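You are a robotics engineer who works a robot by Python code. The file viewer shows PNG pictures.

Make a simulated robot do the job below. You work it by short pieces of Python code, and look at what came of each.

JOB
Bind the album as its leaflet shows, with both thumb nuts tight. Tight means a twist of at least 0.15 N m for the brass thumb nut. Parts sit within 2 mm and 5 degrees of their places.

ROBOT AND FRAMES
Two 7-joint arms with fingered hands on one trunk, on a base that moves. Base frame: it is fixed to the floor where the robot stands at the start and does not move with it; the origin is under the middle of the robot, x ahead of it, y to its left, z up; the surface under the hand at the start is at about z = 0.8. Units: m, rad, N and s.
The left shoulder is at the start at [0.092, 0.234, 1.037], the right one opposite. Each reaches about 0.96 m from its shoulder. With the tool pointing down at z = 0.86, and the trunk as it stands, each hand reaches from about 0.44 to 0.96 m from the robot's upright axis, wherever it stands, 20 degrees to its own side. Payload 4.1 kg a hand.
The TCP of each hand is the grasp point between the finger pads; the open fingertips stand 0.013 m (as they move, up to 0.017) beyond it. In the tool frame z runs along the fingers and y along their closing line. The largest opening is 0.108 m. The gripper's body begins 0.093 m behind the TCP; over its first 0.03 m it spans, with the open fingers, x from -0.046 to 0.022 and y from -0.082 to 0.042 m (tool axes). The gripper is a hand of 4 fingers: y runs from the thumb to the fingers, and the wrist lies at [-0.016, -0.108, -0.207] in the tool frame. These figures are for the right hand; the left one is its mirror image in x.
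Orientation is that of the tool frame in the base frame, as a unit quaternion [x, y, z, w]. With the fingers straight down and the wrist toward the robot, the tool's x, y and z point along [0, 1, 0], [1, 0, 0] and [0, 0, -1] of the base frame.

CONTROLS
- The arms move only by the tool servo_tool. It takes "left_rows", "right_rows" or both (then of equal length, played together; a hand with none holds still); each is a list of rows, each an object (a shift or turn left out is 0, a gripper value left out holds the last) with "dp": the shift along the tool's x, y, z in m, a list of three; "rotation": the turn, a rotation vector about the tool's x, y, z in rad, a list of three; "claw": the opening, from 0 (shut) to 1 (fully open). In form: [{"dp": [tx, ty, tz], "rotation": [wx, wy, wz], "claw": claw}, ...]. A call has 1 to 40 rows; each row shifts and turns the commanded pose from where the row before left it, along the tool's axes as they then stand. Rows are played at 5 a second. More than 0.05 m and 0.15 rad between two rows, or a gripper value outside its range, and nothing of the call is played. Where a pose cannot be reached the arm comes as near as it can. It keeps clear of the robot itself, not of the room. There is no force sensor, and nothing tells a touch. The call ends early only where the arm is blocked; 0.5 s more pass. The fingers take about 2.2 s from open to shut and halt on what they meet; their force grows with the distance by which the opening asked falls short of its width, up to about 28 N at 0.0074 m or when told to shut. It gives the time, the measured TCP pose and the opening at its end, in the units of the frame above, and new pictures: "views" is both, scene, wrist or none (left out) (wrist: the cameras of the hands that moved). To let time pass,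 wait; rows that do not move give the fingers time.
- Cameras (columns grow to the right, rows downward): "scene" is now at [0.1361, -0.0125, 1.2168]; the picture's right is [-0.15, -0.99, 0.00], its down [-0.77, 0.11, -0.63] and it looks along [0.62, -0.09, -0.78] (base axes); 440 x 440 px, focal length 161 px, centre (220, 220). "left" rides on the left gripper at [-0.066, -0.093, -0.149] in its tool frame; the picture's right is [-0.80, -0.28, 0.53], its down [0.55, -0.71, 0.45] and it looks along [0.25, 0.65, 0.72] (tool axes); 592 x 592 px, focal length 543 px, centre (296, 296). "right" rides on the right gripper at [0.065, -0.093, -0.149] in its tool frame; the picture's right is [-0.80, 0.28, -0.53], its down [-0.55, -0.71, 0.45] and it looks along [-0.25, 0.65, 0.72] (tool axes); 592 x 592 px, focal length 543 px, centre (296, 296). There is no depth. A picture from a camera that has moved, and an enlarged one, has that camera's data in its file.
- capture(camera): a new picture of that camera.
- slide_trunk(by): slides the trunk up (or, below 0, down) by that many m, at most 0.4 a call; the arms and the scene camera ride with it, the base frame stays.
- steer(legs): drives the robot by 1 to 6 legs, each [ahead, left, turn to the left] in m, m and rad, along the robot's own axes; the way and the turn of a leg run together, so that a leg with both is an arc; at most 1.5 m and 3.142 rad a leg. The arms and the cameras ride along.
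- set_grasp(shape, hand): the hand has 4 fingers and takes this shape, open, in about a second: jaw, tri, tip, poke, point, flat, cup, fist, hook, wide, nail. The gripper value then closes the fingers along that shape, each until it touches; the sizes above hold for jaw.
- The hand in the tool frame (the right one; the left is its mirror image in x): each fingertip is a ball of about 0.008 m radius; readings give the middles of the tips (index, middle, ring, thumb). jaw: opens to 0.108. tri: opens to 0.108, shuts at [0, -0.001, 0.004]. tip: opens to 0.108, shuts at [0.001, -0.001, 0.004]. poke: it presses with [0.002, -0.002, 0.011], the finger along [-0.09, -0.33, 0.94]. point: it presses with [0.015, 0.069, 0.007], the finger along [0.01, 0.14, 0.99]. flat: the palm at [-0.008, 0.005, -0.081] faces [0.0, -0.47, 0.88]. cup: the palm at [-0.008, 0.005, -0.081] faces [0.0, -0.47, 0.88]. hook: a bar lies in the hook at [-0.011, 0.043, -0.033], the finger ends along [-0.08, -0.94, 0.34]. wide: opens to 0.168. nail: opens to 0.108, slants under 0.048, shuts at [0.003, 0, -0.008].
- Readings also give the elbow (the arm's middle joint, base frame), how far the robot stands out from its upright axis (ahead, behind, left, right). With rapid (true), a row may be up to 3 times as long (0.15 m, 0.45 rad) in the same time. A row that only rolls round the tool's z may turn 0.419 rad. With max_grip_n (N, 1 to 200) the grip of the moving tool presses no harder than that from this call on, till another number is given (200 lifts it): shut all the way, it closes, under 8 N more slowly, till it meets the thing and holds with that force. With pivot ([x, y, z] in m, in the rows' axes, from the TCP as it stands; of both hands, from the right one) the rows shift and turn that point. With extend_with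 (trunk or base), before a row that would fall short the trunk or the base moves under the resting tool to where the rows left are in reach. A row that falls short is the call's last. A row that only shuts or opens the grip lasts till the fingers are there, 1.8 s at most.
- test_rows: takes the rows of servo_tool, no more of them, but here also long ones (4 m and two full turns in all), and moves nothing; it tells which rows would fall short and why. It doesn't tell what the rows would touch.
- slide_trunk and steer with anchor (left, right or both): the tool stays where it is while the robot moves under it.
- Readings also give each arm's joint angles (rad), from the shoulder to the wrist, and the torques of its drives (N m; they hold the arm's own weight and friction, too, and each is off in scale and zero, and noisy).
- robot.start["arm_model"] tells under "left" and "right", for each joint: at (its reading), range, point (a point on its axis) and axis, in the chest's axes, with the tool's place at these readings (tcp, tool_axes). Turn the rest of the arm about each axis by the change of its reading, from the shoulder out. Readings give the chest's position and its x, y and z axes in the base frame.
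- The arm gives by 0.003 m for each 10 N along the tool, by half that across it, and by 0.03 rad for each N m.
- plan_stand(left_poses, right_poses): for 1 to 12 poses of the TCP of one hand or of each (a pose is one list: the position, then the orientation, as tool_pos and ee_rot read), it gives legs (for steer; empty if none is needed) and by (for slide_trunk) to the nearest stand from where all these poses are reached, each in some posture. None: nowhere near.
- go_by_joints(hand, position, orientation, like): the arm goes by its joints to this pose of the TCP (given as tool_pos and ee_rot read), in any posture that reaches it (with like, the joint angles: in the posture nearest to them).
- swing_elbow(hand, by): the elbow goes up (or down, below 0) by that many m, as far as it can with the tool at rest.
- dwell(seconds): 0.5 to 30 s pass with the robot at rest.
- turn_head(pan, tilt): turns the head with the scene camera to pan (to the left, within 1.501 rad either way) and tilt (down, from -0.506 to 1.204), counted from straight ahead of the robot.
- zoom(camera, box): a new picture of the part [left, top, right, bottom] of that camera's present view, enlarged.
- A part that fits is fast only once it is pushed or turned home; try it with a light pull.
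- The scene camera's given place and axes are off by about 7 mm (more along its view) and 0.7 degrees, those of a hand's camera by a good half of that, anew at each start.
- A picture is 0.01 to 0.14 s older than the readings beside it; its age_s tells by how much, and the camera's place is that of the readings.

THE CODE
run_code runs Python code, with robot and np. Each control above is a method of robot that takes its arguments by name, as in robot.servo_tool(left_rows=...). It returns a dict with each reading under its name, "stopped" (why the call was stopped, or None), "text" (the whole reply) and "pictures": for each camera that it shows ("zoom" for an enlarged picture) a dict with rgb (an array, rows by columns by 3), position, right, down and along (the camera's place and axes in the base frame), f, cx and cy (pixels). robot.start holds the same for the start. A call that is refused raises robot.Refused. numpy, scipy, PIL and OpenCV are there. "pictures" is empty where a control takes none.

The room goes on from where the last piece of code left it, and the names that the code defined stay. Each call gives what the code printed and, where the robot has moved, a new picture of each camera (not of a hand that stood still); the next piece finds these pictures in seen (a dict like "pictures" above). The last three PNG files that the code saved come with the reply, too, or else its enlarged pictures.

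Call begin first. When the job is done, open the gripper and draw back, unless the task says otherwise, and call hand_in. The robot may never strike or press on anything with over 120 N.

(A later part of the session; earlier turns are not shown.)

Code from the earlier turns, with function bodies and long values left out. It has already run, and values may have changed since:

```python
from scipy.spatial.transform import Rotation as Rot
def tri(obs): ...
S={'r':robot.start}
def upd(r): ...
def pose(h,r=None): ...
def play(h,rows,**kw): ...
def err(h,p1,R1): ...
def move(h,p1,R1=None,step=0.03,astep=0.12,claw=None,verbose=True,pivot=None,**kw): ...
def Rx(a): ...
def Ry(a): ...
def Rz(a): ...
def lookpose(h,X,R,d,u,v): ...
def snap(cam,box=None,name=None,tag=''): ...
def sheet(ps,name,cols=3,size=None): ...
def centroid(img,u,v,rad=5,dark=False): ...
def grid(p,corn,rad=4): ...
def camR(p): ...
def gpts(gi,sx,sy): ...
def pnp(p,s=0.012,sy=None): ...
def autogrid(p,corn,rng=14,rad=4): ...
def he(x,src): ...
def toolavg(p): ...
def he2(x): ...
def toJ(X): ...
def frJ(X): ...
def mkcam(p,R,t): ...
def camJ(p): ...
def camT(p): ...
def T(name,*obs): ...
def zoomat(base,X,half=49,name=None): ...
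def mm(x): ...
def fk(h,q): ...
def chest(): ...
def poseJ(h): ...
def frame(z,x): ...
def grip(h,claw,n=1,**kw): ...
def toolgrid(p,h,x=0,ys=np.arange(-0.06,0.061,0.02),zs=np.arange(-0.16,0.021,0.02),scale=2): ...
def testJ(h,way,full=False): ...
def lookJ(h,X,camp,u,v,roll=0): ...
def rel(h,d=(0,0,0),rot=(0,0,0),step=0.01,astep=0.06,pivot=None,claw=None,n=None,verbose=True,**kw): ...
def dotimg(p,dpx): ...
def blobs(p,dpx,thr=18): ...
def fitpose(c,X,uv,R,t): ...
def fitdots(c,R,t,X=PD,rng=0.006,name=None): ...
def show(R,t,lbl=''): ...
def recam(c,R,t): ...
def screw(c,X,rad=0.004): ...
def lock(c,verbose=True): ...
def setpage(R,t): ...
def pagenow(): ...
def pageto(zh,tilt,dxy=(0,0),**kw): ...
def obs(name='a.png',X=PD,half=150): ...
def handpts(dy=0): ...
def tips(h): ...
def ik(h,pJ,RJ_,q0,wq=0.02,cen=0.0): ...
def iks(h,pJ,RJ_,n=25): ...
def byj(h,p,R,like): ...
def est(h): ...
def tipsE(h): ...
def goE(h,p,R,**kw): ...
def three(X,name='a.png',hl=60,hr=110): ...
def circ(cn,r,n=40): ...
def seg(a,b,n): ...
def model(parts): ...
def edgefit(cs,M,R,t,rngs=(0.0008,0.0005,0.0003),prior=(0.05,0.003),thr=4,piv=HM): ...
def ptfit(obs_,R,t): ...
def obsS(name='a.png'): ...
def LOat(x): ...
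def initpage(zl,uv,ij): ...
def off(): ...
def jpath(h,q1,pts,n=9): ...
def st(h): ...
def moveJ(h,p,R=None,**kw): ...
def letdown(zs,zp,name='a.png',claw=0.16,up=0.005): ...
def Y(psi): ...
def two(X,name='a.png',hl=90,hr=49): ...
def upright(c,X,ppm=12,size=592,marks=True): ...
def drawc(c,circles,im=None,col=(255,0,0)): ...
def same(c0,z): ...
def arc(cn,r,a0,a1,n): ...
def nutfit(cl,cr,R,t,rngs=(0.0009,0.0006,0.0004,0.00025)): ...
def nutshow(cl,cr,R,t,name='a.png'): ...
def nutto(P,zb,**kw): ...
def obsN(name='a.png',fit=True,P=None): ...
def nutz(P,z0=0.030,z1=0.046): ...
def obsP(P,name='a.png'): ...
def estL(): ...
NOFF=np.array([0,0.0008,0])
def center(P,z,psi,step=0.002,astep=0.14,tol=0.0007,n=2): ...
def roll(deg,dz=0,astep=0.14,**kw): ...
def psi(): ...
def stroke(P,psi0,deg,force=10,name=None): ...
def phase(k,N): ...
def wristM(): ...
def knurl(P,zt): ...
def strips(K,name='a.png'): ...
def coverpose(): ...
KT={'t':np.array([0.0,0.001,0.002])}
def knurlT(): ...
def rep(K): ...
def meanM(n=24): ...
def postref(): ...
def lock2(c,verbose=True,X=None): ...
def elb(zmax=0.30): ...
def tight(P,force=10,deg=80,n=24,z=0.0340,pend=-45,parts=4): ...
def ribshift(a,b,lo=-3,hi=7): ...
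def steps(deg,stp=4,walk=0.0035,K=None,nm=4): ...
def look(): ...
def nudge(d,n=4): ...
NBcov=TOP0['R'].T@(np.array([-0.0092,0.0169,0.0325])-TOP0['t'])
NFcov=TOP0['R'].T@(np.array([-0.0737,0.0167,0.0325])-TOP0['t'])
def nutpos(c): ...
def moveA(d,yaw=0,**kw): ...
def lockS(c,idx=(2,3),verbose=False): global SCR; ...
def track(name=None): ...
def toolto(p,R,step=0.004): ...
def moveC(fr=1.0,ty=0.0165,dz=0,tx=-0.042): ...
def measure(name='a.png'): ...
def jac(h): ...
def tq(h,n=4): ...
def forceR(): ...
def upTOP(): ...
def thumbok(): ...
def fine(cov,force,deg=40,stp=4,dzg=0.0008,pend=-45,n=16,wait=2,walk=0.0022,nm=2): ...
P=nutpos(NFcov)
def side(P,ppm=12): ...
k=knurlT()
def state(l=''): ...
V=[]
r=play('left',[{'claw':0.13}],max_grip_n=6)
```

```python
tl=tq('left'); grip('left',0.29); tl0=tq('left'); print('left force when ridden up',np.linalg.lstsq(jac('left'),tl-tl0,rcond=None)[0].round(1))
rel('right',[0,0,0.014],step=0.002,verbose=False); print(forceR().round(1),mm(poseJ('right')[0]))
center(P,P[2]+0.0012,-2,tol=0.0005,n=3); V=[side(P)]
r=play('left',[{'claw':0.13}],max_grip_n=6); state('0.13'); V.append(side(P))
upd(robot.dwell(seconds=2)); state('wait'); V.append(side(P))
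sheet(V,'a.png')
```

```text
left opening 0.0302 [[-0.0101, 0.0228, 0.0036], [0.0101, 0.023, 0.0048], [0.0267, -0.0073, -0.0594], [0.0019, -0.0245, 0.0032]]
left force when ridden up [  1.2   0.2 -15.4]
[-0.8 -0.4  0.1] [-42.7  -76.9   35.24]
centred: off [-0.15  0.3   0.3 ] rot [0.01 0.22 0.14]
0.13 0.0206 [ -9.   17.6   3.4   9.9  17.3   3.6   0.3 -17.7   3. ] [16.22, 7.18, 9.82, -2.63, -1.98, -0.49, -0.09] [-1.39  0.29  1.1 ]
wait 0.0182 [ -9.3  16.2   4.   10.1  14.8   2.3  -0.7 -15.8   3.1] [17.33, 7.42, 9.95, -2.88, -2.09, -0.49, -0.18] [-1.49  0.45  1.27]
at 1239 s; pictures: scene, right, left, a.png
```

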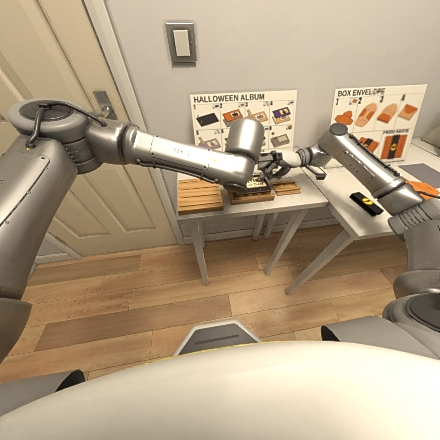

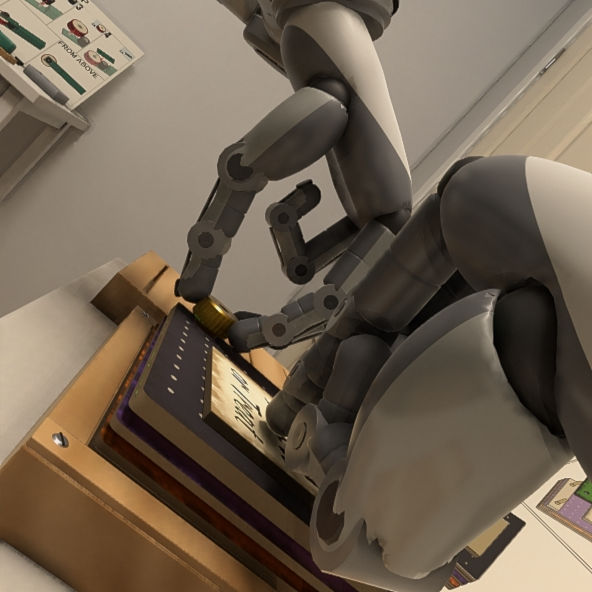

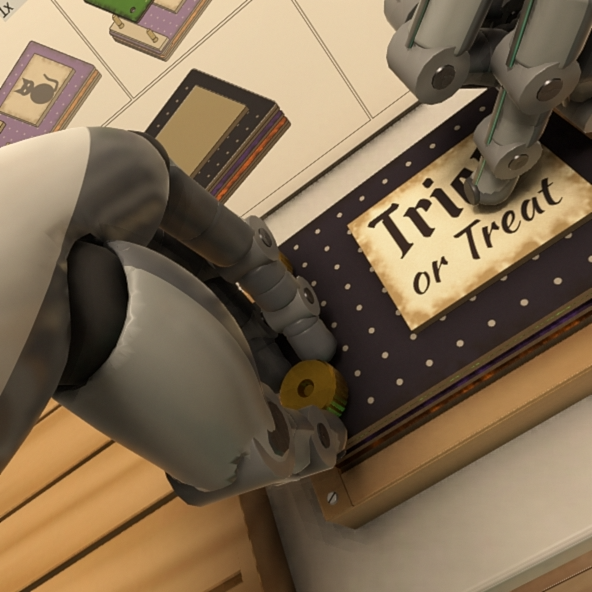

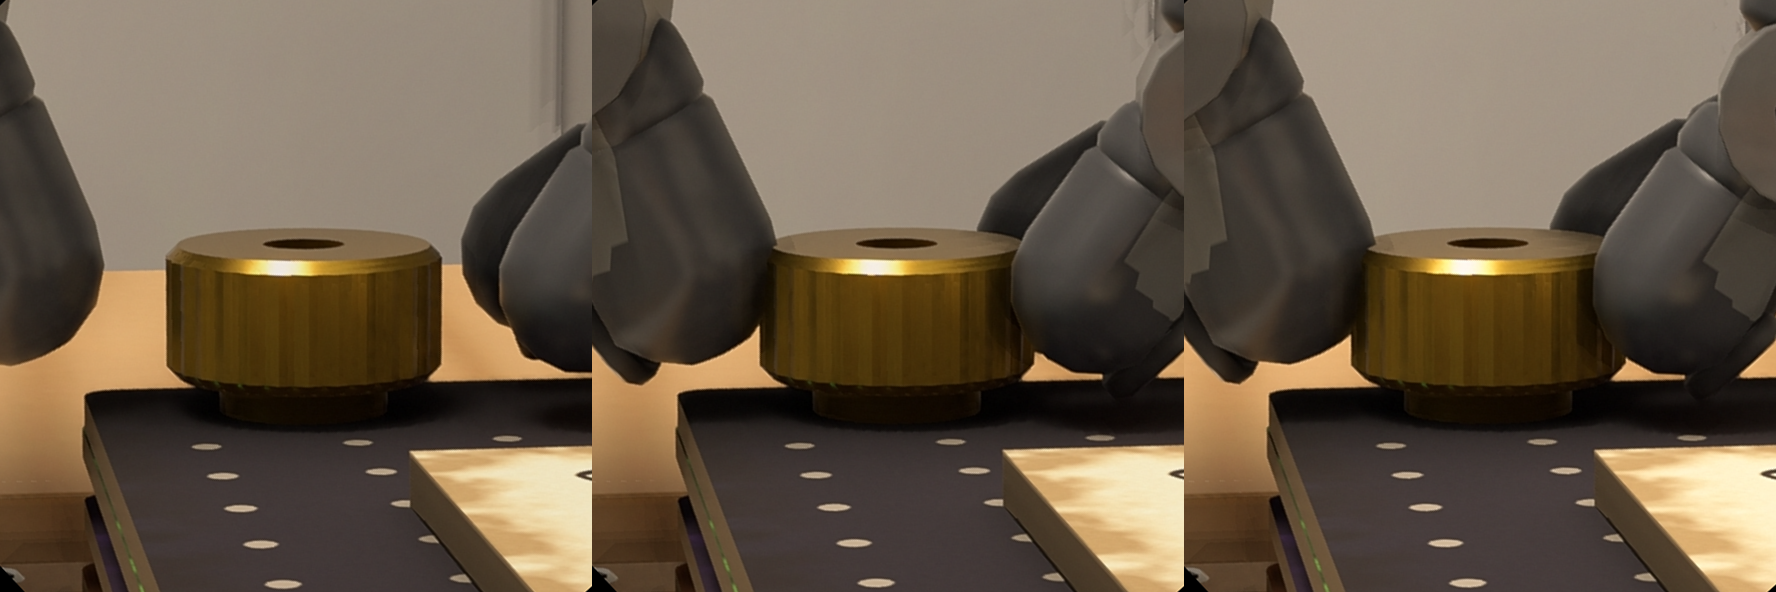

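```python
grip('left',0.29)
def fine(cov,force,deg=40,stp=4,dzg=0.0007,pend=-45,n=16,wait=2,walk=0.0022,nm=2,claw=0.08):
    P=nutpos(cov); z=P[2]+dzg
    center(P,z+0.0005,psi(),n=1); roll(psi()-(pend+deg),0,astep=0.2); elb(0.285); center(P,z,pend+deg,tol=0.0005,n=3)
    KT['t']=np.array([0.0002,0.0016,0.002])
    grip('left',claw,max_grip_n=force); upd(robot.dwell(seconds=wait)); K=[knurlT()]; print(S['r']['left_fingertips'],'nut',mm(K[0]['tp'][:2]),'tool',mm(estL()[0]-P)); sl=0; Ms=[]
    for k in range(int(round(deg/stp))):
        if not thumbok(): print('grip unsafe'); break
        roll(stp,astep=0.035); K.append(knurlT()); s,c=ribshift(K[-2],K[-1],-3,stp+3); sl+=s
        v=[K[-1]['M']]; t_=[S['r']['left_joint torques'][4:]]
        for i in range(nm-1): upd(robot.dwell(seconds=0.5)); v.append(wristM()); t_.append(S['r']['left_joint torques'][4:])
        K[-1]['Mm']=np.mean(v); e=estL()[0]-P
        print(round(K[-1]['psi'],1),'slip',s,round(c,2),'turned',round(K[0]['psi']-K[-1]['psi']-sl,1),'nut',mm(K[-1]['tp'][:2]),'dz',round(e[2]*1000,1),'M',round(np.mean(v),2),np.mean(t_,0).round(2),mm(K[-1]['ft'][[0,1,3],:2]).ravel())
        if np.linalg.norm((K[-1]['tp']-K[0]['tp'])[:2])>walk or c<0.4 or e[2]>0.003: print('nut walks in the grip, stop'); break
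    m=meanM(n) if thumbok() else np.nan; grip('left',0.29); roll(2,astep=0.02); m0=meanM(n)
    print('TWIST',round(m-m0,3)); strips(K[-12:]); return K
KF=fine(NFcov,12,deg=48,pend=-50)
```

```text
left opening 0.031 [[-0.0101, 0.0225, 0.004], [0.0099, 0.0222, 0.0037], [0.0277, -0.0078, -0.06], [0.0015, -0.0241, 0.0033]]
centred: off [-0.91  0.09 -0.78] rot [ 0.05 -0.2   0.11]
centred: off [-0.12 -0.12 -0.76] rot [-0.16  0.24 -0.14]
left opening 0.0147 [[-0.0092, 0.0155, 0.0048], [0.0088, 0.0132, 0.0041], [0.0267, -0.0077, -0.063], [0.0003, -0.016, 0.0025]]
[[-0.0092, 0.0155, 0.0048], [0.01, 0.0129, 0.0045], [0.0283, -0.005, -0.0704], [0.0003, -0.016, 0.0025]] nut [0.42 2.26] tool [-1.15 -0.21 -0.04]
-6.1 slip 3.5 0.94 turned 0.4 nut [0.4  2.72] dz -0.3 M 0.32 [-1.86 -0.42 -0.14] [ -9.2  15.5  10.   12.9   0.3 -16. ]
-10.0 slip 2.5 0.95 turned 1.7 nut [0.14 2.94] dz -0.3 M 0.41 [-1.99 -0.23 -0.2 ] [ -9.3  15.2  10.   12.9   0.3 -16. ]
-14.2 slip -0.25 0.82 turned 6.2 nut [0.32 2.52] dz -0.4 M 0.54 [-2.2  -0.14 -0.3 ] [-10.4  13.5  10.   12.9   0.3 -16. ]
-18.2 slip 2.5 0.87 turned 7.7 nut [-0.18  2.26] dz -0.2 M 0.45 [-2.31 -0.02 -0.22] [ -9.8  15.2  10.   12.9   0.3 -16. ]
-22.3 slip 2.75 0.94 turned 9.0 nut [-0.84  2.64] dz -0.4 M 0.41 [-2.    0.2  -0.19] [ -9.8  15.2  10.   12.9   0.3 -16. ]
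-25.9 slip 4.25 0.85 turned 8.4 nut [-1.42  1.94] dz -0.4 M 0.45 [-2.18  0.9  -0.12] [ -9.8  15.4  10.6  12.4   0.1 -17.5]
-29.9 slip 3.75 0.94 turned 8.7 nut [-2.04  2.24] dz 0.1 M 0.32 [-1.9   0.81 -0.05] [-10.4  16.5  10.6  12.4   0.4 -15.8]
nut walks in the grip, stop
M 0.43 +- 0.018 [17.59  4.8  11.04 -0.35 -1.85  0.9  -0.14] psi -29.9
left opening 0.0312 [[-0.009, 0.0237, 0.0035], [0.0084, 0.024, 0.0045], [0.0263, -0.0076, -0.0594], [0.0021, -0.0239, 0.0034]]
M 0.301 +- 0.015 [16.73  5.57  9.83 -0.92 -1.55  0.18 -0.17] psi -32.3
TWIST 0.13
at 1275 s; pictures: scene, left, a.png
```

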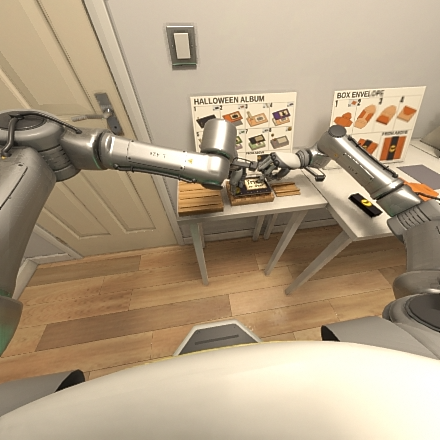

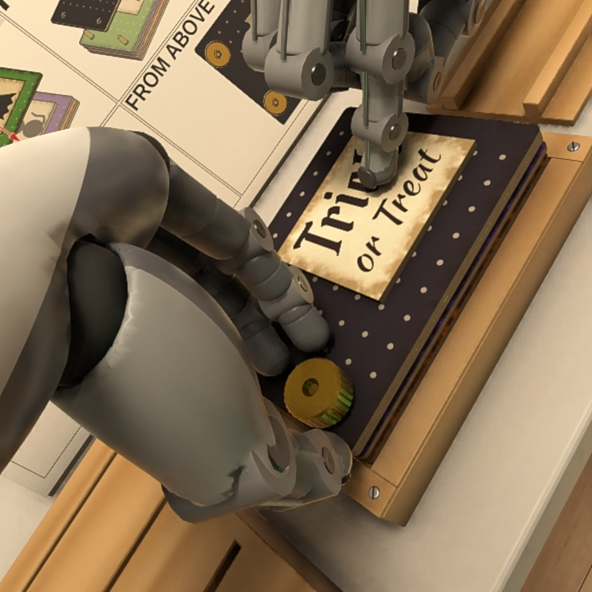

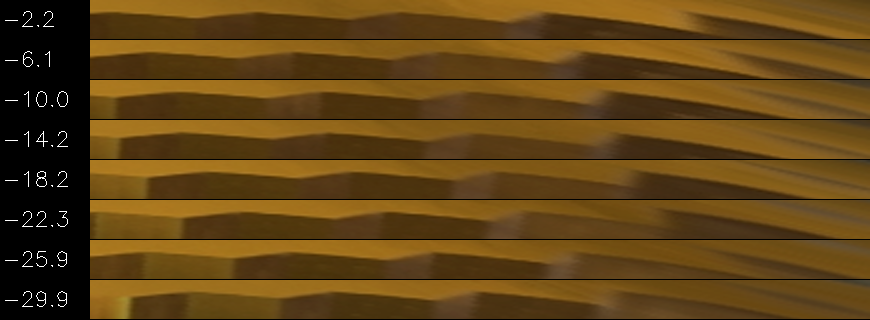

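```python
def nutT(P):
    tp,tR=estL(); return tR.T@(P-tp)
def fine2(cov,force,p0,deg=40,stp=4,dzg=0.0009,n=16,wait=2,nm=3,claw=0.07,xmax=0.0045,gain=0.9,release=True):
    P=nutpos(cov); z=P[2]+dzg
    center(P,z+0.0007,psi(),n=1); roll(psi()-p0,0,astep=0.2); elb(0.285); center(P,z,p0,tol=0.0005,n=3)
    KT['t']=np.array([0.0002,0.0016,0.002])
    grip('left',claw,max_grip_n=force); upd(robot.dwell(seconds=wait)); K=[knurlT()]; e=nutT(P); print(S['r']['left_fingertips'],'nut in tool',mm(e)); sl=0; cx=0
    for k in range(int(round(deg/stp))):
        if not thumbok(): print('grip unsafe'); break
        dx=float(np.clip(gain*e[0],-0.0012,0.0003)); dx=float(np.clip(cx+dx,-xmax,0)-cx); cx+=dx
        # roll about the nut (which now lies at -cx in the commanded tool frame) and lean sideways
        play('left',[{'dp':[dx/2,0,0],'rotation':[0,0,float(np.radians(stp)/2)]}]*2,pivot=[float(-cx),float(NOFF[1]),0.0])
        K.append(knurlT()); s,c=ribshift(K[-2],K[-1],-3,stp+3); sl+=s
        v=[K[-1]['M']]; t_=[S['r']['left_joint torques'][4:]]
        for i in range(nm-1): upd(robot.dwell(seconds=0.5)); v.append(wristM()); t_.append(S['r']['left_joint torques'][4:])
        K[-1]['Mm']=np.mean(v); e=nutT(P); ps=K[-1]['psi']
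        print(round(ps,1),'slip',s,round(c,2),'turned',round(K[0]['psi']-ps-sl,1),'nut',mm(e),'lean',round(cx*1000,1),'dM',round(np.mean(v)-0.368-0.0026*ps,2),np.mean(t_,0).round(2),mm(K[-1]['ft'][[0,1,3],:2]).ravel())
        if e[0]<-0.0028 or e[0]>0.0016 or c<0.4 or e[2]>0.003: print('nut walks in the grip, stop'); break
    m=meanM(n) if thumbok() else np.nan
    play('left',[{'dp':[float(-cx)/3,0,0]}]*3); grip('left',0.29); roll(2,astep=0.02); m0=meanM(n)
    print('TWIST',round(m-m0,3)); strips(K[-12:]); return K
KF=fine2(NFcov,20,24,40)
```

```text
centred: off [-0.23 -1.01  0.58] rot [ 0.08 -0.04  0.09]
left [-76.67  15.28  33.04] [ 1.73   0.284 -1.435  1.798  1.175 -1.789  2.264] elbow [-0.182  0.33   0.275]
centred: off [0.32 0.02 0.13] rot [ 0.12 -0.06  0.1 ]
left opening 0.0136 [[-0.0096, 0.0147, 0.003], [0.0089, 0.0127, 0.0028], [0.0267, -0.007, -0.0643], [-0.0001, -0.0157, 0.003]]
[[-0.0096, 0.0147, 0.003], [0.0101, 0.0131, 0.0051], [0.0278, -0.0055, -0.0713], [-0.0004, -0.015, 0.0034]] nut in tool [0.04 1.13 0.71]
20.0 slip 2.75 0.95 turned 1.2 nut [-0.28  1.19  0.56] lean 0.0 dM 0.03 [-1.36 -0.72 -0.24] [-10.8  14.2  10.1  13.1  -0.4 -15. ]
16.1 slip 0.75 0.86 turned 4.4 nut [-0.3   0.85  0.87] lean -0.2 dM 0.09 [-1.53 -0.34 -0.24] [ -9.8  14.2  10.1  13.2  -0.4 -15. ]
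11.9 slip 0.5 0.97 turned 8.1 nut [0.22 0.67 0.89] lean -0.5 dM 0.09 [-1.72 -0.03 -0.19] [ -9.4  14.2   9.8  14.2  -0.7 -15.9]
7.9 slip 1.5 0.89 turned 10.6 nut [-0.23  0.52  0.55] lean -0.3 dM 0.13 [-1.05 -0.13 -0.33] [ -9.4  14.2   9.   12.7  -0.7 -15.9]
4.2 slip -0.75 0.94 turned 15.0 nut [-0.08  0.56  0.48] lean -0.5 dM 0.26 [-1.69  0.34 -0.3 ] [-10.   13.4   9.   14.5  -0.7 -15.9]
0.4 slip 1.0 0.97 turned 17.8 nut [0.16 0.88 0.71] lean -0.6 dM 0.23 [-1.19 -0.07 -0.39] [-10.   13.4   9.   14.5  -0.7 -15.9]
-4.0 slip 0.5 0.95 turned 21.8 nut [-0.15  0.84  0.74] lean -0.5 dM 0.25 [-1.71 -0.03 -0.34] [-10.2  14.3   9.   14.5  -0.1 -15. ]
-7.8 slip 0.0 0.92 turned 25.5 nut [-0.36  0.55  0.52] lean -0.6 dM 0.18 [-1.74  0.08 -0.27] [ -9.9  13.8   9.   14.5  -0.2 -16. ]
-11.8 slip 4.25 0.86 turned 25.3 nut [-0.85  0.61  0.56] lean -0.9 dM 0.18 [-1.78  0.35 -0.23] [ -8.5  15.4   9.4  12.6  -0.2 -16. ]
-15.9 slip 4.0 0.95 turned 25.3 nut [-1.34  0.21  0.1 ] lean -1.7 dM 0.18 [-1.69  2.08  0.03] [ -8.5  15.4   9.2  11.   -0.2 -16. ]
M 0.487 +- 0.016 [17.6   2.76 12.04  1.74 -1.65  2.12  0.05] psi -15.9
left opening 0.0323 [[-0.01, 0.0232, 0.0043], [0.0092, 0.0247, 0.0039], [0.0272, -0.0078, -0.0616], [0.0024, -0.0244, 0.0033]]
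M 0.323 +- 0.018 [16.67  5.77  9.62 -1.37 -1.58 -0.08 -0.16] psi -17.8
TWIST 0.163
at 1322 s; pictures: scene, left, a.png
```

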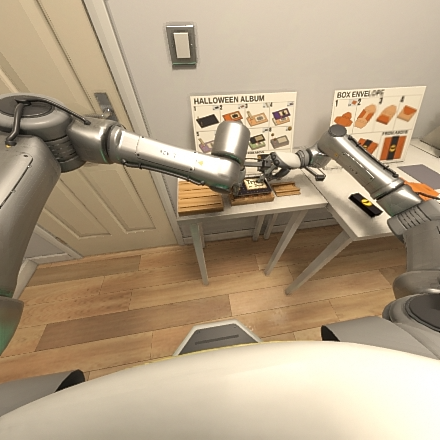

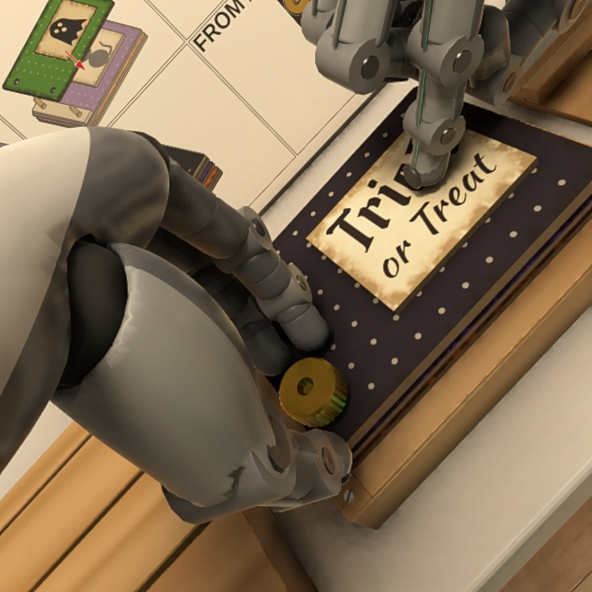

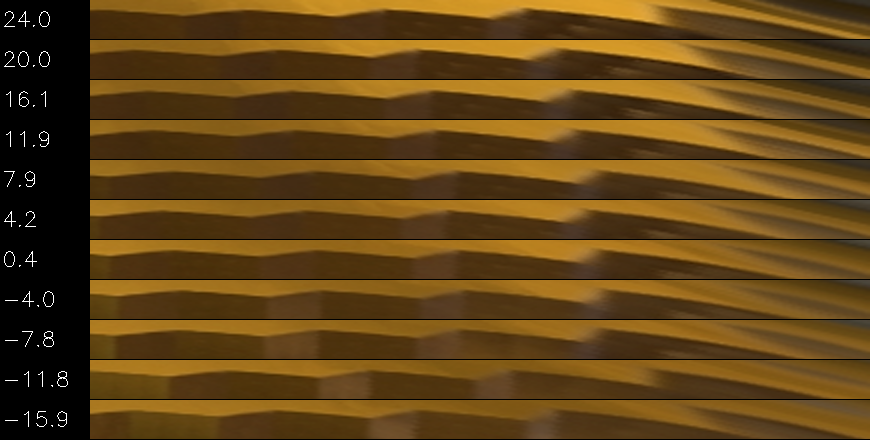

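```python
def goto(cov,ps):
    rel('left',[0,0,0.024],step=0.006,verbose=False); P=nutpos(cov)
    tp,tR=estL(); rel('left',np.r_[P[:2],P[2]+0.025]-Y(ps)@NOFF-tp,np.degrees(Rot.from_matrix(Y(ps)@tR.T).as_rotvec()),step=0.01,astep=0.1,verbose=False)
    center(P,P[2]+0.013,ps,n=1,step=0.004); center(P,P[2]+0.002,ps,n=1)
NBcov[2]=0.0138
goto(NBcov,0)
b=snap('left'); c0=lock2(camJ(b)); PB_=nutpos(NBcov); cz=same(c0,zoomat(b,PB_,60))
sheet([drawc(cz,[circ(PB_,0.0033,40)[0],circ(PB_,0.0106,80)[0]])],'b.png')
KB=fine2(NBcov,20,14,40)
```

```text
centred: off [ 0.68 -0.66  0.24] rot [ 0.2   0.21 -0.03]
centred: off [-0.19  1.03 -0.8 ] rot [ 0.24 -0.25  0.06]
left lock pts 22 corr [0.29 1.13 0.36] rms 0.07
centred: off [-0.17  0.06  0.64] rot [-0.24 -0.11  0.27]
centred: off [-0.41 -0.46 -0.37] rot [ 0.13 -0.02 -0.06]
left opening 0.0189 [[-0.0094, 0.0162, 0.0045], [0.0101, 0.0159, 0.0024], [0.0264, -0.008, -0.0655], [-0.0001, -0.0146, 0.0019]]
[[-0.0105, 0.0151, 0.0043], [0.0101, 0.0159, 0.0024], [0.0263, -0.0039, -0.0707], [-0.0001, -0.0146, 0.0019]] nut in tool [ 0.12  2.14 -0.05]
9.8 slip 3.5 0.85 turned 0.5 nut [ 0.07  2.29 -0.11] lean 0.0 dM -0.07 [-1.67 -0.35 -0.13] [-10.5  15.1  10.1  15.9  -0.1 -14.6]
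5.8 slip 2.5 0.79 turned 2.0 nut [0.17 2.12 0.03] lean 0.0 dM -0.05 [-1.62 -0.32 -0.16] [-10.5  15.1  10.1  15.9   0.6 -14.7]
1.8 slip 2.25 0.63 turned 3.7 nut [ 0.19  1.84 -0.02] lean 0.0 dM 0.05 [-1.95 -0.22 -0.2 ] [ -9.1  14.8   9.6  13.6   0.7 -15.5]
-1.8 slip -0.25 0.71 turned 7.6 nut [0.16 1.69 0.13] lean 0.0 dM 0.11 [-2.19 -0.24 -0.24] [ -9.1  14.8   9.6  13.6   0.7 -15.5]
-6.3 slip 1.0 0.94 turned 11.1 nut [0.06 1.51 0.12] lean 0.0 dM 0.09 [-2.28 -0.32 -0.23] [ -9.1  14.8   9.6  13.6   0.7 -15.5]
-10.0 slip 0.5 0.98 turned 14.2 nut [-0.11  1.46  0.11] lean 0.0 dM 0.13 [-2.18 -0.08 -0.25] [ -9.1  14.8   9.6  13.6   0.7 -15.5]
-13.9 slip -0.5 0.96 turned 18.7 nut [-0.23  1.45 -0.26] lean -0.1 dM 0.04 [-1.66  0.37 -0.15] [ -9.6  14.    9.6  13.6   0.7 -15.5]
-18.1 slip -0.25 0.97 turned 23.1 nut [-0.04  1.33 -0.18] lean -0.3 dM 0.07 [-1.62  0.58 -0.15] [ -9.6  14.    9.6  13.6   0.7 -15.5]
-22.0 slip 0.25 0.95 turned 26.7 nut [-0.08  1.19 -0.27] lean -0.3 dM 0.14 [-1.52  1.15 -0.13] [ -8.8  14.2   9.6  13.6   0.7 -15.5]
-26.1 slip 0.25 0.96 turned 30.6 nut [-0.19  1.18  0.01] lean -0.4 dM 0.12 [-1.72  0.61 -0.21] [ -8.8  14.2   8.8  14.3   0.7 -15.5]
M 0.392 +- 0.018 [18.73  5.94 10.7  -1.6  -1.71  0.48 -0.2 ] psi -26.0
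left opening 0.0311 [[-0.0085, 0.0228, 0.0035], [0.0092, 0.0239, 0.0035], [0.0275, -0.008, -0.0609], [0.0009, -0.0237, 0.0035]]
M 0.268 +- 0.022 [17.68  6.22  9.83 -1.99 -1.51  0.23 -0.15] psi -28.1
TWIST 0.124
at 1373 s; pictures: scene, left, b.png, a.png
```

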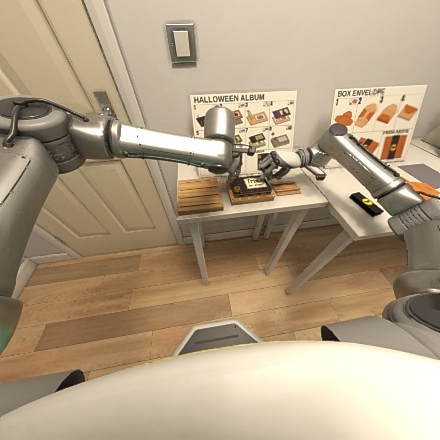

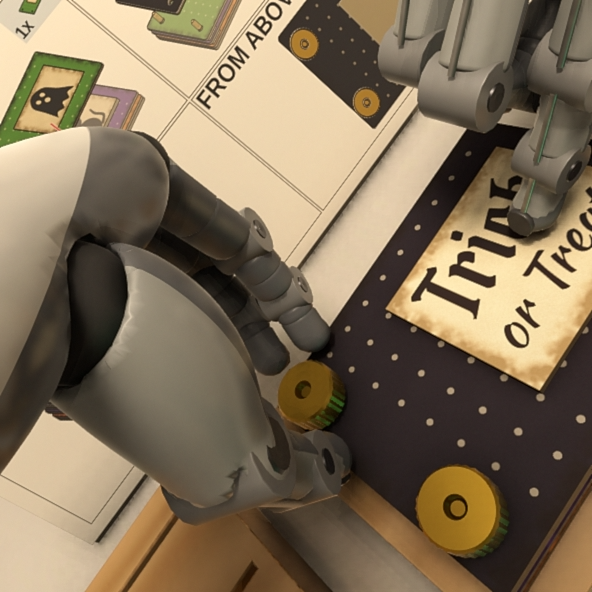

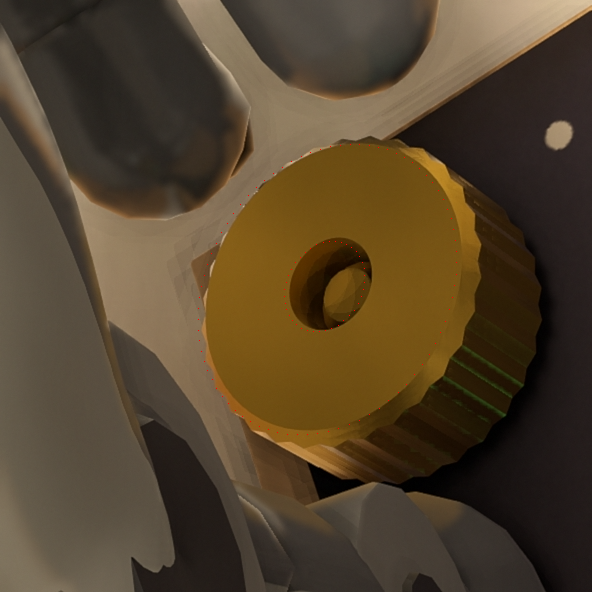

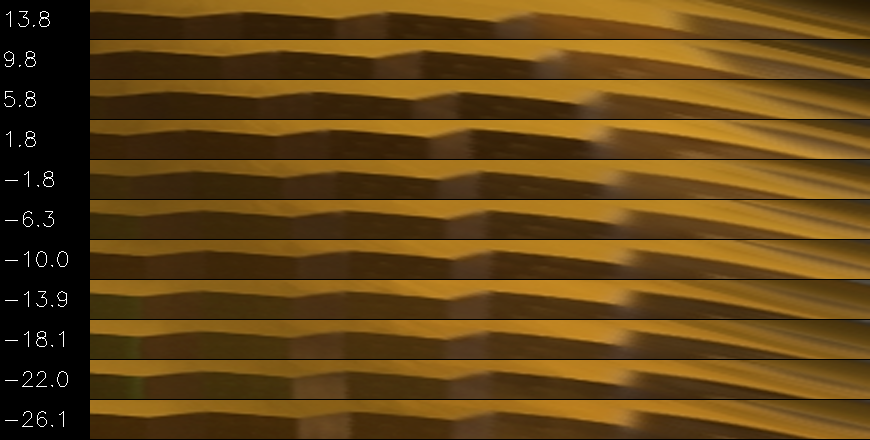

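```python
KB=fine2(NBcov,20,14,48)
```

```text
centred: off [ 0.24  0.38 -0.6 ] rot [-0.41 -0.12 -0.21]
centred: off [ 0.01 -0.12 -0.42] rot [-0.26 -0.01  0.22]
left opening 0.0152 [[-0.0096, 0.014, 0.0037], [0.0098, 0.0145, 0.0047], [0.0268, -0.008, -0.0634], [-0.0005, -0.0165, 0.0026]]
[[-0.01, 0.0128, 0.0041], [0.0097, 0.0135, 0.0042], [0.0276, -0.0042, -0.071], [-0.0005, -0.0165, 0.0026]] nut in tool [ 0.29  1.11 -0.01]
9.8 slip 4.0 0.88 turned 0.2 nut [ 0.03  1.35 -0.02] lean 0.0 dM 0.08 [-1.49 -0.34 -0.28] [ -9.3  14.3   9.7  13.5   0.2 -15.2]
5.9 slip 1.5 0.77 turned 2.5 nut [ 0.02  1.28 -0.12] lean 0.0 dM 0.17 [-1.65 -0.11 -0.32] [-10.   13.4  10.1  12.4   0.2 -15.2]
2.1 slip 0.25 0.86 turned 6.1 nut [0.01 1.33 0.01] lean 0.0 dM 0.18 [-1.66  0.17 -0.29] [-10.   13.4  10.1  12.4   0.2 -15.2]
-2.1 slip -0.25 0.88 turned 10.5 nut [0.15 1.06 0.1 ] lean 0.0 dM 0.09 [-1.75 -0.15 -0.25] [-10.   13.4   8.4  13.9   0.2 -15.2]
-5.8 slip 1.25 0.98 turned 13.0 nut [0.14 1.19 0.09] lean 0.0 dM 0.15 [-1.42 -0.01 -0.32] [ -8.8  14.9   8.4  13.9   0.2 -15.2]
-9.8 slip 1.0 0.97 turned 16.0 nut [ 0.09  1.03 -0.06] lean 0.0 dM 0.18 [-1.57 -0.11 -0.36] [ -8.8  14.9   8.4  13.9   0.2 -15.2]
-13.9 slip 0.25 0.89 turned 19.9 nut [0.08 0.97 0.03] lean 0.0 dM 0.12 [-1.63  0.07 -0.28] [ -8.8  14.9   8.4  13.9   0.2 -15.2]
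-17.7 slip 0.5 0.96 turned 23.2 nut [ 0.25  0.94 -0.17] lean 0.0 dM 0.2 [-1.39  0.56 -0.29] [ -8.8  14.9   8.4  13.9   0.2 -15.2]
-21.9 slip 0.25 0.96 turned 27.0 nut [ 0.11  0.85 -0.27] lean 0.0 dM 0.17 [-1.31  0.4  -0.3 ] [ -8.8  14.9   8.4  13.9   0.2 -15.2]
-25.9 slip 0.75 0.94 turned 30.3 nut [ 0.1   0.87 -0.12] lean 0.0 dM 0.24 [-1.11  0.35 -0.38] [ -8.8  14.9   8.7  12.8   0.  -16. ]
-29.9 slip 0.5 0.9 turned 33.8 nut [ 0.    0.51 -0.24] lean 0.0 dM 0.14 [-1.54  0.16 -0.32] [ -8.8  14.9   8.7  12.8  -0.2 -16.2]
-33.9 slip 0.0 0.9 turned 37.8 nut [-0.26  0.58 -0.2 ] lean 0.0 dM 0.26 [-1.17  0.45 -0.39] [ -9.2  14.    8.7  12.8  -0.4 -16.1]
M 0.43 +- 0.023 [18.22  6.36 10.05 -0.62 -1.29  0.14 -0.35] psi -34.0
left opening 0.0335 [[-0.0103, 0.0232, 0.0038], [0.0093, 0.0244, 0.0049], [0.0273, -0.0081, -0.0615], [0.0011, -0.0235, 0.0032]]
M 0.269 +- 0.019 [18.03  6.    9.92 -1.67 -1.45  0.42 -0.17] psi -36.2
TWIST 0.161
at 1425 s; pictures: scene, left, a.png
```

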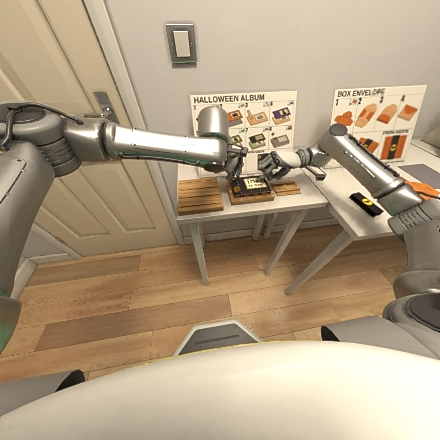

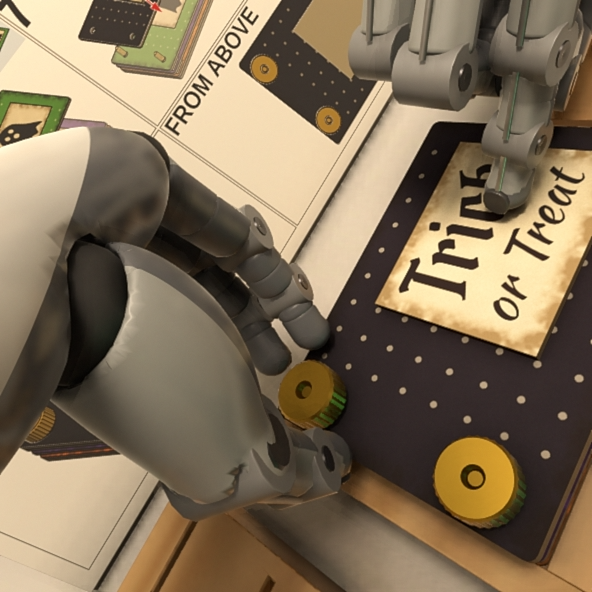

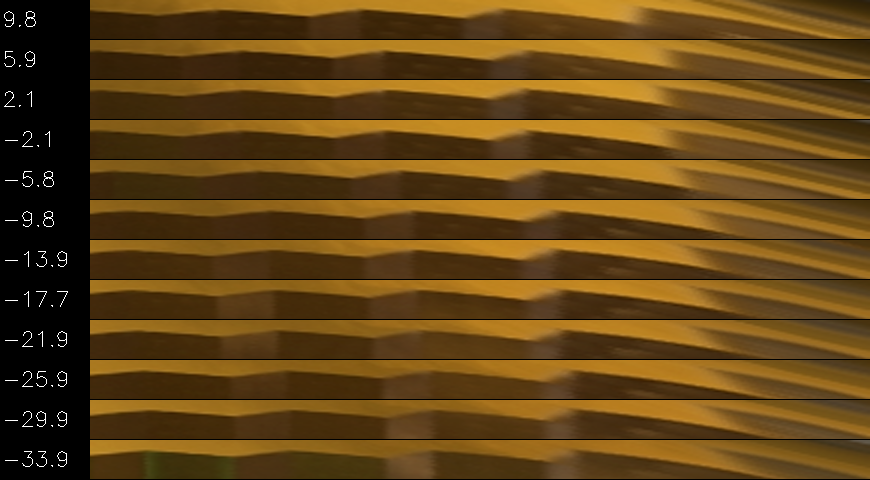

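```python
KB=fine2(NBcov,20,14,48)
```

```text
centred: off [-0.25 -0.07 -0.54] rot [0.1  0.1  0.28]
centred: off [ 0.49 -0.   -0.1 ] rot [-0.07  0.04  0.11]
left opening 0.0119 [[-0.0096, 0.0156, 0.0028], [0.0096, 0.014, 0.0039], [0.027, -0.0064, -0.0631], [-0.0003, -0.0142, 0.0028]]
[[-0.0096, 0.0156, 0.0028], [0.0088, 0.0148, 0.0037], [0.0269, -0.0047, -0.0714], [-0.0003, -0.0142, 0.0028]] nut in tool [-0.38  1.38  0.35]
9.9 slip 3.25 0.72 turned 0.8 nut [-0.35  1.43  0.12] lean -0.3 dM 0.08 [-1.94  0.01 -0.19] [ -9.6  15.6   8.8  14.8  -0.3 -14.2]
6.0 slip 2.75 0.97 turned 1.9 nut [-0.44  1.62  0.46] lean -0.7 dM 0.07 [-2.14 -0.29 -0.2 ] [ -9.5  15.1   9.4  12.9  -0.3 -14.2]
1.9 slip 2.5 0.97 turned 3.5 nut [-0.23  1.57  0.32] lean -1.1 dM 0.14 [-2.    0.06 -0.23] [ -9.5  15.1   9.6  12.2  -0.3 -14.2]
-1.9 slip 1.5 0.86 turned 5.8 nut [-0.08  1.51  0.15] lean -1.3 dM 0.18 [-1.99  0.71 -0.18] [ -9.1  16.    9.6  12.2  -0.3 -14.2]
-5.7 slip 0.75 0.89 turned 8.9 nut [-0.71  1.4   0.34] lean -1.3 dM 0.14 [-2.1   0.   -0.25] [ -9.1  16.    9.6  12.2  -0.3 -14.2]
-9.6 slip 0.5 0.93 turned 12.3 nut [-0.47  1.16  0.35] lean -2.0 dM 0.2 [-1.75  0.88 -0.2 ] [ -9.8  15.7   8.8  13.1  -0.3 -14.2]
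-13.9 slip 0.25 0.98 turned 16.4 nut [-0.34  1.13  0.15] lean -2.4 dM 0.19 [-1.62  1.84 -0.04] [ -9.1  14.4   8.8  13.1  -0.4 -14.7]
-17.7 slip 0.75 0.94 turned 19.3 nut [-0.29  1.03  0.29] lean -2.7 dM 0.23 [-1.7   2.   -0.04] [ -9.1  14.4   8.8  13.1   0.3 -15.8]
-21.9 slip 0.0 0.93 turned 23.5 nut [-0.34  0.89  0.29] lean -3.0 dM 0.35 [-1.55  2.05 -0.16] [ -9.1  14.4   8.8  13.1   0.3 -15.8]
-25.4 slip 0.0 0.94 turned 27.1 nut [-0.35  0.9   0.32] lean -3.3 dM 0.32 [-1.46  2.07 -0.13] [ -9.1  14.4   8.8  13.1   0.3 -15.8]
-29.8 slip 1.5 0.95 turned 29.9 nut [0.17 0.7  0.28] lean -3.6 dM 0.31 [-1.48  1.92 -0.16] [ -9.4  13.1   9.9  12.6   0.3 -15.8]
-33.7 slip 1.0 0.95 turned 32.9 nut [0.11 0.9  0.07] lean -3.4 dM 0.33 [-1.21  2.41 -0.1 ] [ -9.   15.1   9.9  12.6   0.3 -15.8]
M 0.533 +- 0.019 [18.81  3.29 11.78  0.83 -1.43  2.23 -0.06] psi -33.9
left opening 0.0325 [[-0.0093, 0.0233, 0.0053], [0.0086, 0.023, 0.0037], [0.027, -0.0083, -0.0608], [0.0013, -0.0235, 0.0031]]
M 0.279 +- 0.019 [18.12  6.12 10.02 -1.72 -1.46  0.43 -0.17] psi -36.1
TWIST 0.254
at 1473 s; pictures: scene, a.png
```

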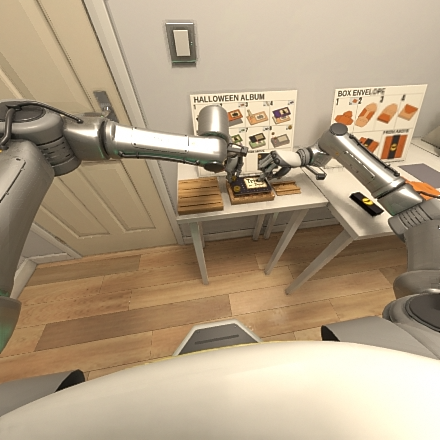

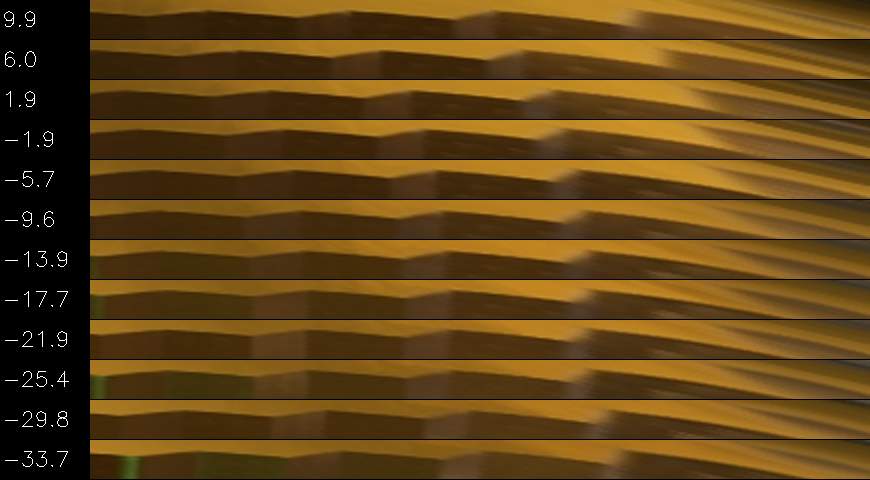

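```python
st('left'); print(S['r']['left_opening'],S['r']['time'])
goto(NFcov,10)
KF=fine2(NFcov,20,24,40)
```

```text
left [-10.82  18.74  31.84] [ 1.672  0.527 -1.489  1.775  1.082 -1.025  1.173] elbow [-0.18   0.429  0.274]
0.0325 1473.3
centred: off [ 0.81 -0.65  0.27] rot [-0.08  0.03  0.2 ]
centred: off [-0.41  0.56 -0.61] rot [-0.15 -0.04  0.17]
centred: off [-0.46 -0.13 -0.3 ] rot [ 0.41 -0.04 -0.2 ]
left [-76.32  17.77  34.44] [ 1.712  0.281 -1.414  1.794  1.166 -1.815  2.246] elbow [-0.182  0.333  0.268]
centred: off [ 0.4   0.56 -0.37] rot [-0.18 -0.24 -0.17]
left opening 0.0146 [[-0.0086, 0.0153, 0.0044], [0.0096, 0.0115, 0.0037], [0.0271, -0.0079, -0.0651], [0.0005, -0.0162, 0.0034]]
[[-0.0095, 0.0148, 0.0054], [0.0096, 0.0115, 0.0037], [0.0275, -0.004, -0.0706], [0.0005, -0.0162, 0.0034]] nut in tool [-1.36  0.67  0.56]
19.7 slip 3.25 0.84 turned 0.6 nut [-1.33  0.31  0.21] lean -1.2 dM 0.05 [-1.88  0.47 -0.08] [ -9.5  14.8   9.6  11.5   0.5 -16.2]
15.9 slip 3.25 0.96 turned 1.1 nut [-1.78  0.17  0.38] lean -2.4 dM 0.06 [-2.08  1.97  0.09] [ -9.2  14.9   9.8  10.6   0.5 -16.2]
12.2 slip 1.75 0.98 turned 3.1 nut [-2.01  0.39 -0.17] lean -3.6 dM 0.14 [-2.5   2.97  0.2 ] [ -9.9  15.2   9.8  10.6   0.4 -15.6]
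8.1 slip -0.25 0.94 turned 7.5 nut [-2.02  0.26  0.13] lean -4.5 dM 0.14 [-2.89  4.21  0.4 ] [-10.1  14.    9.8  10.6   0.1 -15.2]
4.2 slip 0.0 0.96 turned 11.3 nut [-1.15  0.27  0.25] lean -4.5 dM 0.11 [-2.61  4.08  0.4 ] [-10.1  14.    9.8  10.6   0.1 -15.2]
0.1 slip 4.5 0.93 turned 11.0 nut [ 1.29 -0.01  0.07] lean -4.5 dM 0.09 [-1.98  2.75  0.19] [ -8.4  15.5  10.6  10.9   0.1 -15.2]
-4.3 slip 5.25 0.71 turned 10.2 nut [ 1.09 -0.03 -0.02] lean -4.2 dM 0.11 [-1.83  1.87  0.05] [ -9.5  12.9  10.3  13.2   0.1 -15.2]
-8.1 slip 3.0 0.89 turned 10.9 nut [ 1.   -0.33 -0.32] lean -3.9 dM 0.14 [-1.64  1.46 -0.05] [ -8.8  11.9  10.3  13.2   0.1 -15.2]
-11.8 slip 3.5 0.93 turned 11.1 nut [ 1.18 -0.47 -0.4 ] lean -3.6 dM 0.14 [-1.77  1.56 -0.01] [ -8.6  11.6  10.3  13.2   0.1 -15.2]
-15.9 slip 1.25 0.94 turned 13.9 nut [ 0.94 -0.3  -0.4 ] lean -3.3 dM 0.29 [-1.57  1.59 -0.16] [ -9.5  13.   10.3  13.2   0.1 -15.2]
M 0.612 +- 0.017 [17.2   3.75 11.09  1.1  -1.56  1.54 -0.16] psi -15.9
left opening 0.0308 [[-0.0094, 0.0235, 0.0048], [0.0088, 0.023, 0.0037], [0.0273, -0.0068, -0.0609], [0.0013, -0.0243, 0.0036]]
M 0.321 +- 0.015 [16.5   5.69  9.66 -1.28 -1.61 -0.06 -0.16] psi -18.1
TWIST 0.291
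at 1526 s; pictures: scene, left, a.png
```

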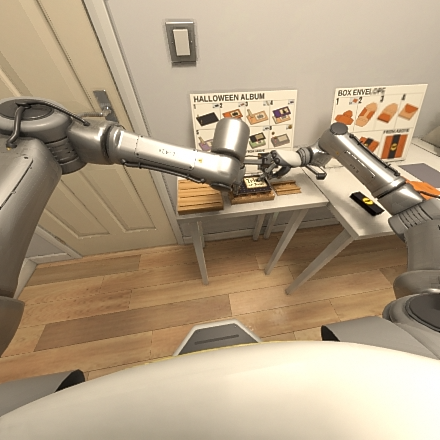

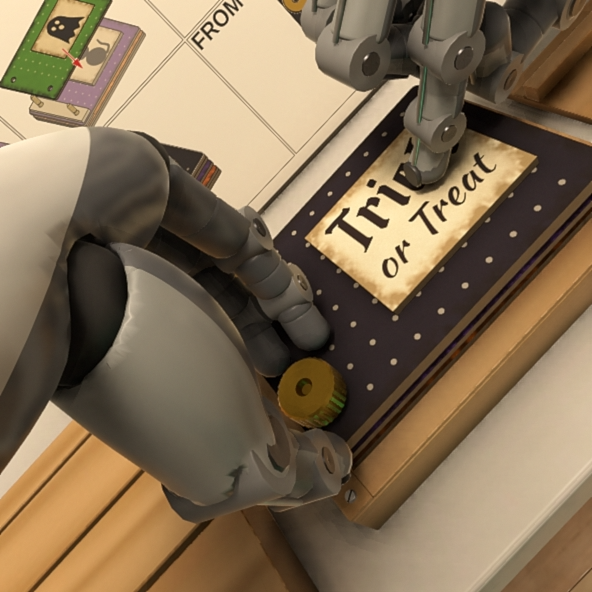

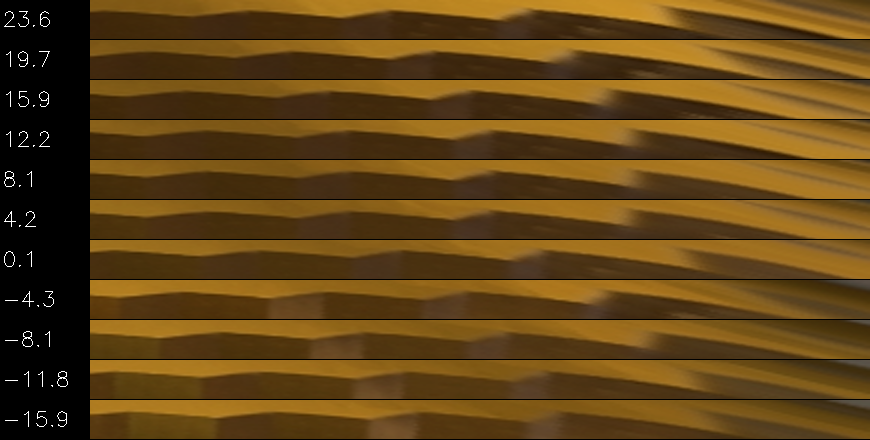

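```python
goto(NBcov,0)
KB=fine2(NBcov,20,10,24,xmax=0.001,nm=6)
```

```text
centred: off [ 0.66 -0.   -0.25] rot [-0.17 -0.02  0.16]
centred: off [0.62 0.52 0.62] rot [-0.13 -0.01  0.19]
centred: off [ 0.11 -0.03 -0.64] rot [ 0.27 -0.02 -0.23]
centred: off [-0.16  0.03  0.11] rot [ 0.2   0.23 -0.1 ]
left opening 0.015 [[-0.0091, 0.0135, 0.0041], [0.0097, 0.0141, 0.0042], [0.0269, -0.0068, -0.0651], [0.0005, -0.0151, 0.0031]]
[[-0.0097, 0.0137, 0.0042], [0.0097, 0.0141, 0.0042], [0.0265, -0.0033, -0.0712], [0.0005, -0.0151, 0.0031]] nut in tool [-0.09  1.56  0.65]
6.2 slip 3.0 0.95 turned 0.4 nut [0.06 1.34 0.6 ] lean -0.1 dM 0.09 [-1.63 -0.38 -0.29] [ -9.7  13.7   9.7  14.1   0.5 -15.1]
2.1 slip 3.5 0.94 turned 1.0 nut [-0.21  1.56  0.56] lean -0.0 dM 0.21 [-1.23 -0.02 -0.39] [ -9.   15.1  10.6  14.1   0.5 -15.1]
-1.7 slip 3.25 0.77 turned 1.5 nut [-0.72  1.47  0.59] lean -0.2 dM 0.17 [-1.52  0.7  -0.22] [ -9.   15.1  10.8  13.    0.5 -15.1]
-6.0 slip 4.5 0.88 turned 1.3 nut [-2.67  0.57  0.19] lean -0.9 dM 0.02 [-1.71  1.72  0.1 ] [ -9.   15.1   9.9  11.5   0.1 -16. ]
-9.5 slip 3.75 0.94 turned 1.1 nut [-2.97  0.64  0.14] lean -1.0 dM 0.11 [-1.58  2.44  0.12] [ -9.   15.1   9.3  12.2  -0.1 -16.7]
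nut walks in the grip, stop
M 0.497 +- 0.014 [18.59  2.68 11.93  1.   -1.58  2.4   0.07] psi -9.5
left opening 0.0329 [[-0.0094, 0.0228, 0.005], [0.0093, 0.0238, 0.0039], [0.0273, -0.0073, -0.0607], [0.0013, -0.0238, 0.0027]]
M 0.335 +- 0.012 [17.65  6.26  9.76 -1.77 -1.58  0.01 -0.18] psi -12.3
TWIST 0.163
at 1574 s; pictures: scene, left, a.png
```

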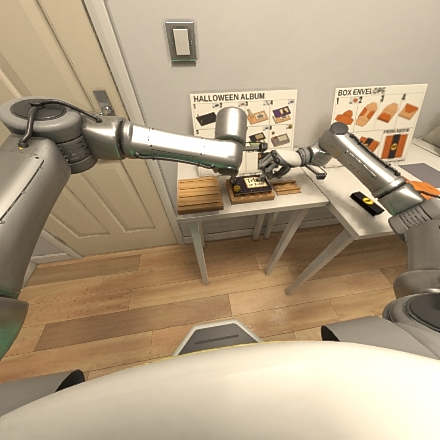

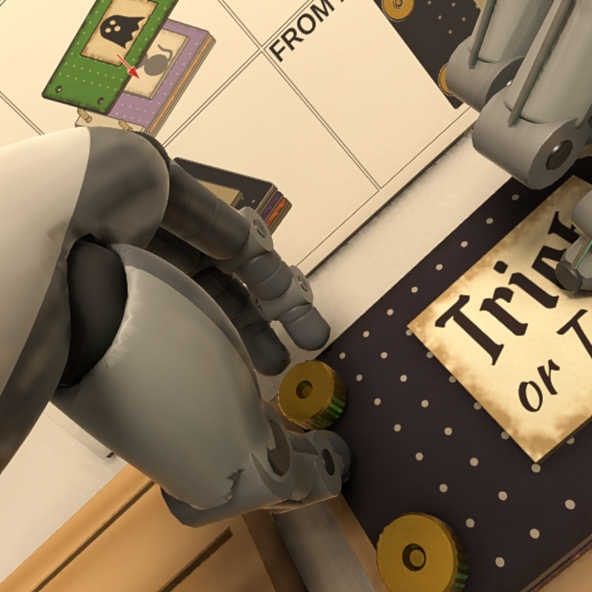

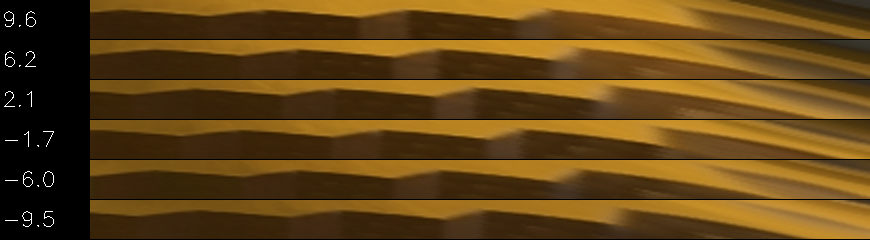

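```python
goto(NFcov,5)
KF=fine2(NFcov,20,12,20,xmax=0.001,nm=6)
```

```text
centred: off [ 0.05 -1.27 -0.33] rot [ 0.01 -0.24  0.02]
centred: off [-0.62  1.18  0.41] rot [ 0.18  0.26 -0.03]
centred: off [ 0.64 -0.53 -0.27] rot [-0.35 -0.06  0.34]
centred: off [ 0.08 -0.17  0.2 ] rot [-0.06  0.   -0.06]
left opening 0.0145 [[-0.01, 0.0144, 0.0041], [0.0093, 0.0125, 0.0031], [0.0266, -0.0067, -0.0646], [0.0, -0.0159, 0.0026]]
[[-0.01, 0.0144, 0.0041], [0.01, 0.0122, 0.0045], [0.0276, -0.0036, -0.0703], [0.0, -0.0159, 0.0026]] nut in tool [-0.36  0.86  0.68]
8.0 slip 3.75 0.95 turned -0.1 nut [-0.64  0.59  0.86] lean -0.3 dM -0.02 [-2.25  0.89  0.08] [-10.   14.4   9.5  13.4   0.  -15.9]
4.1 slip 4.0 0.94 turned -0.2 nut [-1.59  0.57  0.73] lean -0.9 dM 0.12 [-1.92  1.4  -0.02] [ -9.8  15.3   9.8  11.9   0.  -15.9]
0.2 slip 3.25 0.94 turned 0.4 nut [-1.82  0.18  0.38] lean -1.0 dM 0.19 [-2.26  2.26  0.07] [ -9.2  15.6  10.1  12.1   0.  -15.9]
-3.7 slip 2.25 0.91 turned 2.1 nut [-2.22  0.11  0.22] lean -1.0 dM 0.17 [-2.14  2.76  0.16] [ -9.6  14.8   9.1  11.6  -0.1 -15.6]
-7.4 slip 3.5 0.91 turned 2.3 nut [-2.74 -0.19  0.13] lean -1.0 dM 0.23 [-2.08  2.25  0.04] [-11.3  14.8   9.8  10.5  -0.1 -15.6]
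M 0.548 +- 0.016 [17.3   2.7  11.89  0.53 -2.15  2.46  0.1 ] psi -7.5
left opening 0.0313 [[-0.01, 0.0228, 0.0034], [0.011, 0.0237, 0.0034], [0.0266, -0.0074, -0.0596], [0.0025, -0.0237, 0.0036]]
M 0.353 +- 0.021 [16.28  6.05  9.54 -1.67 -1.61 -0.2  -0.18] psi -10.3
TWIST 0.195
at 1623 s; pictures: scene, left, a.png
```

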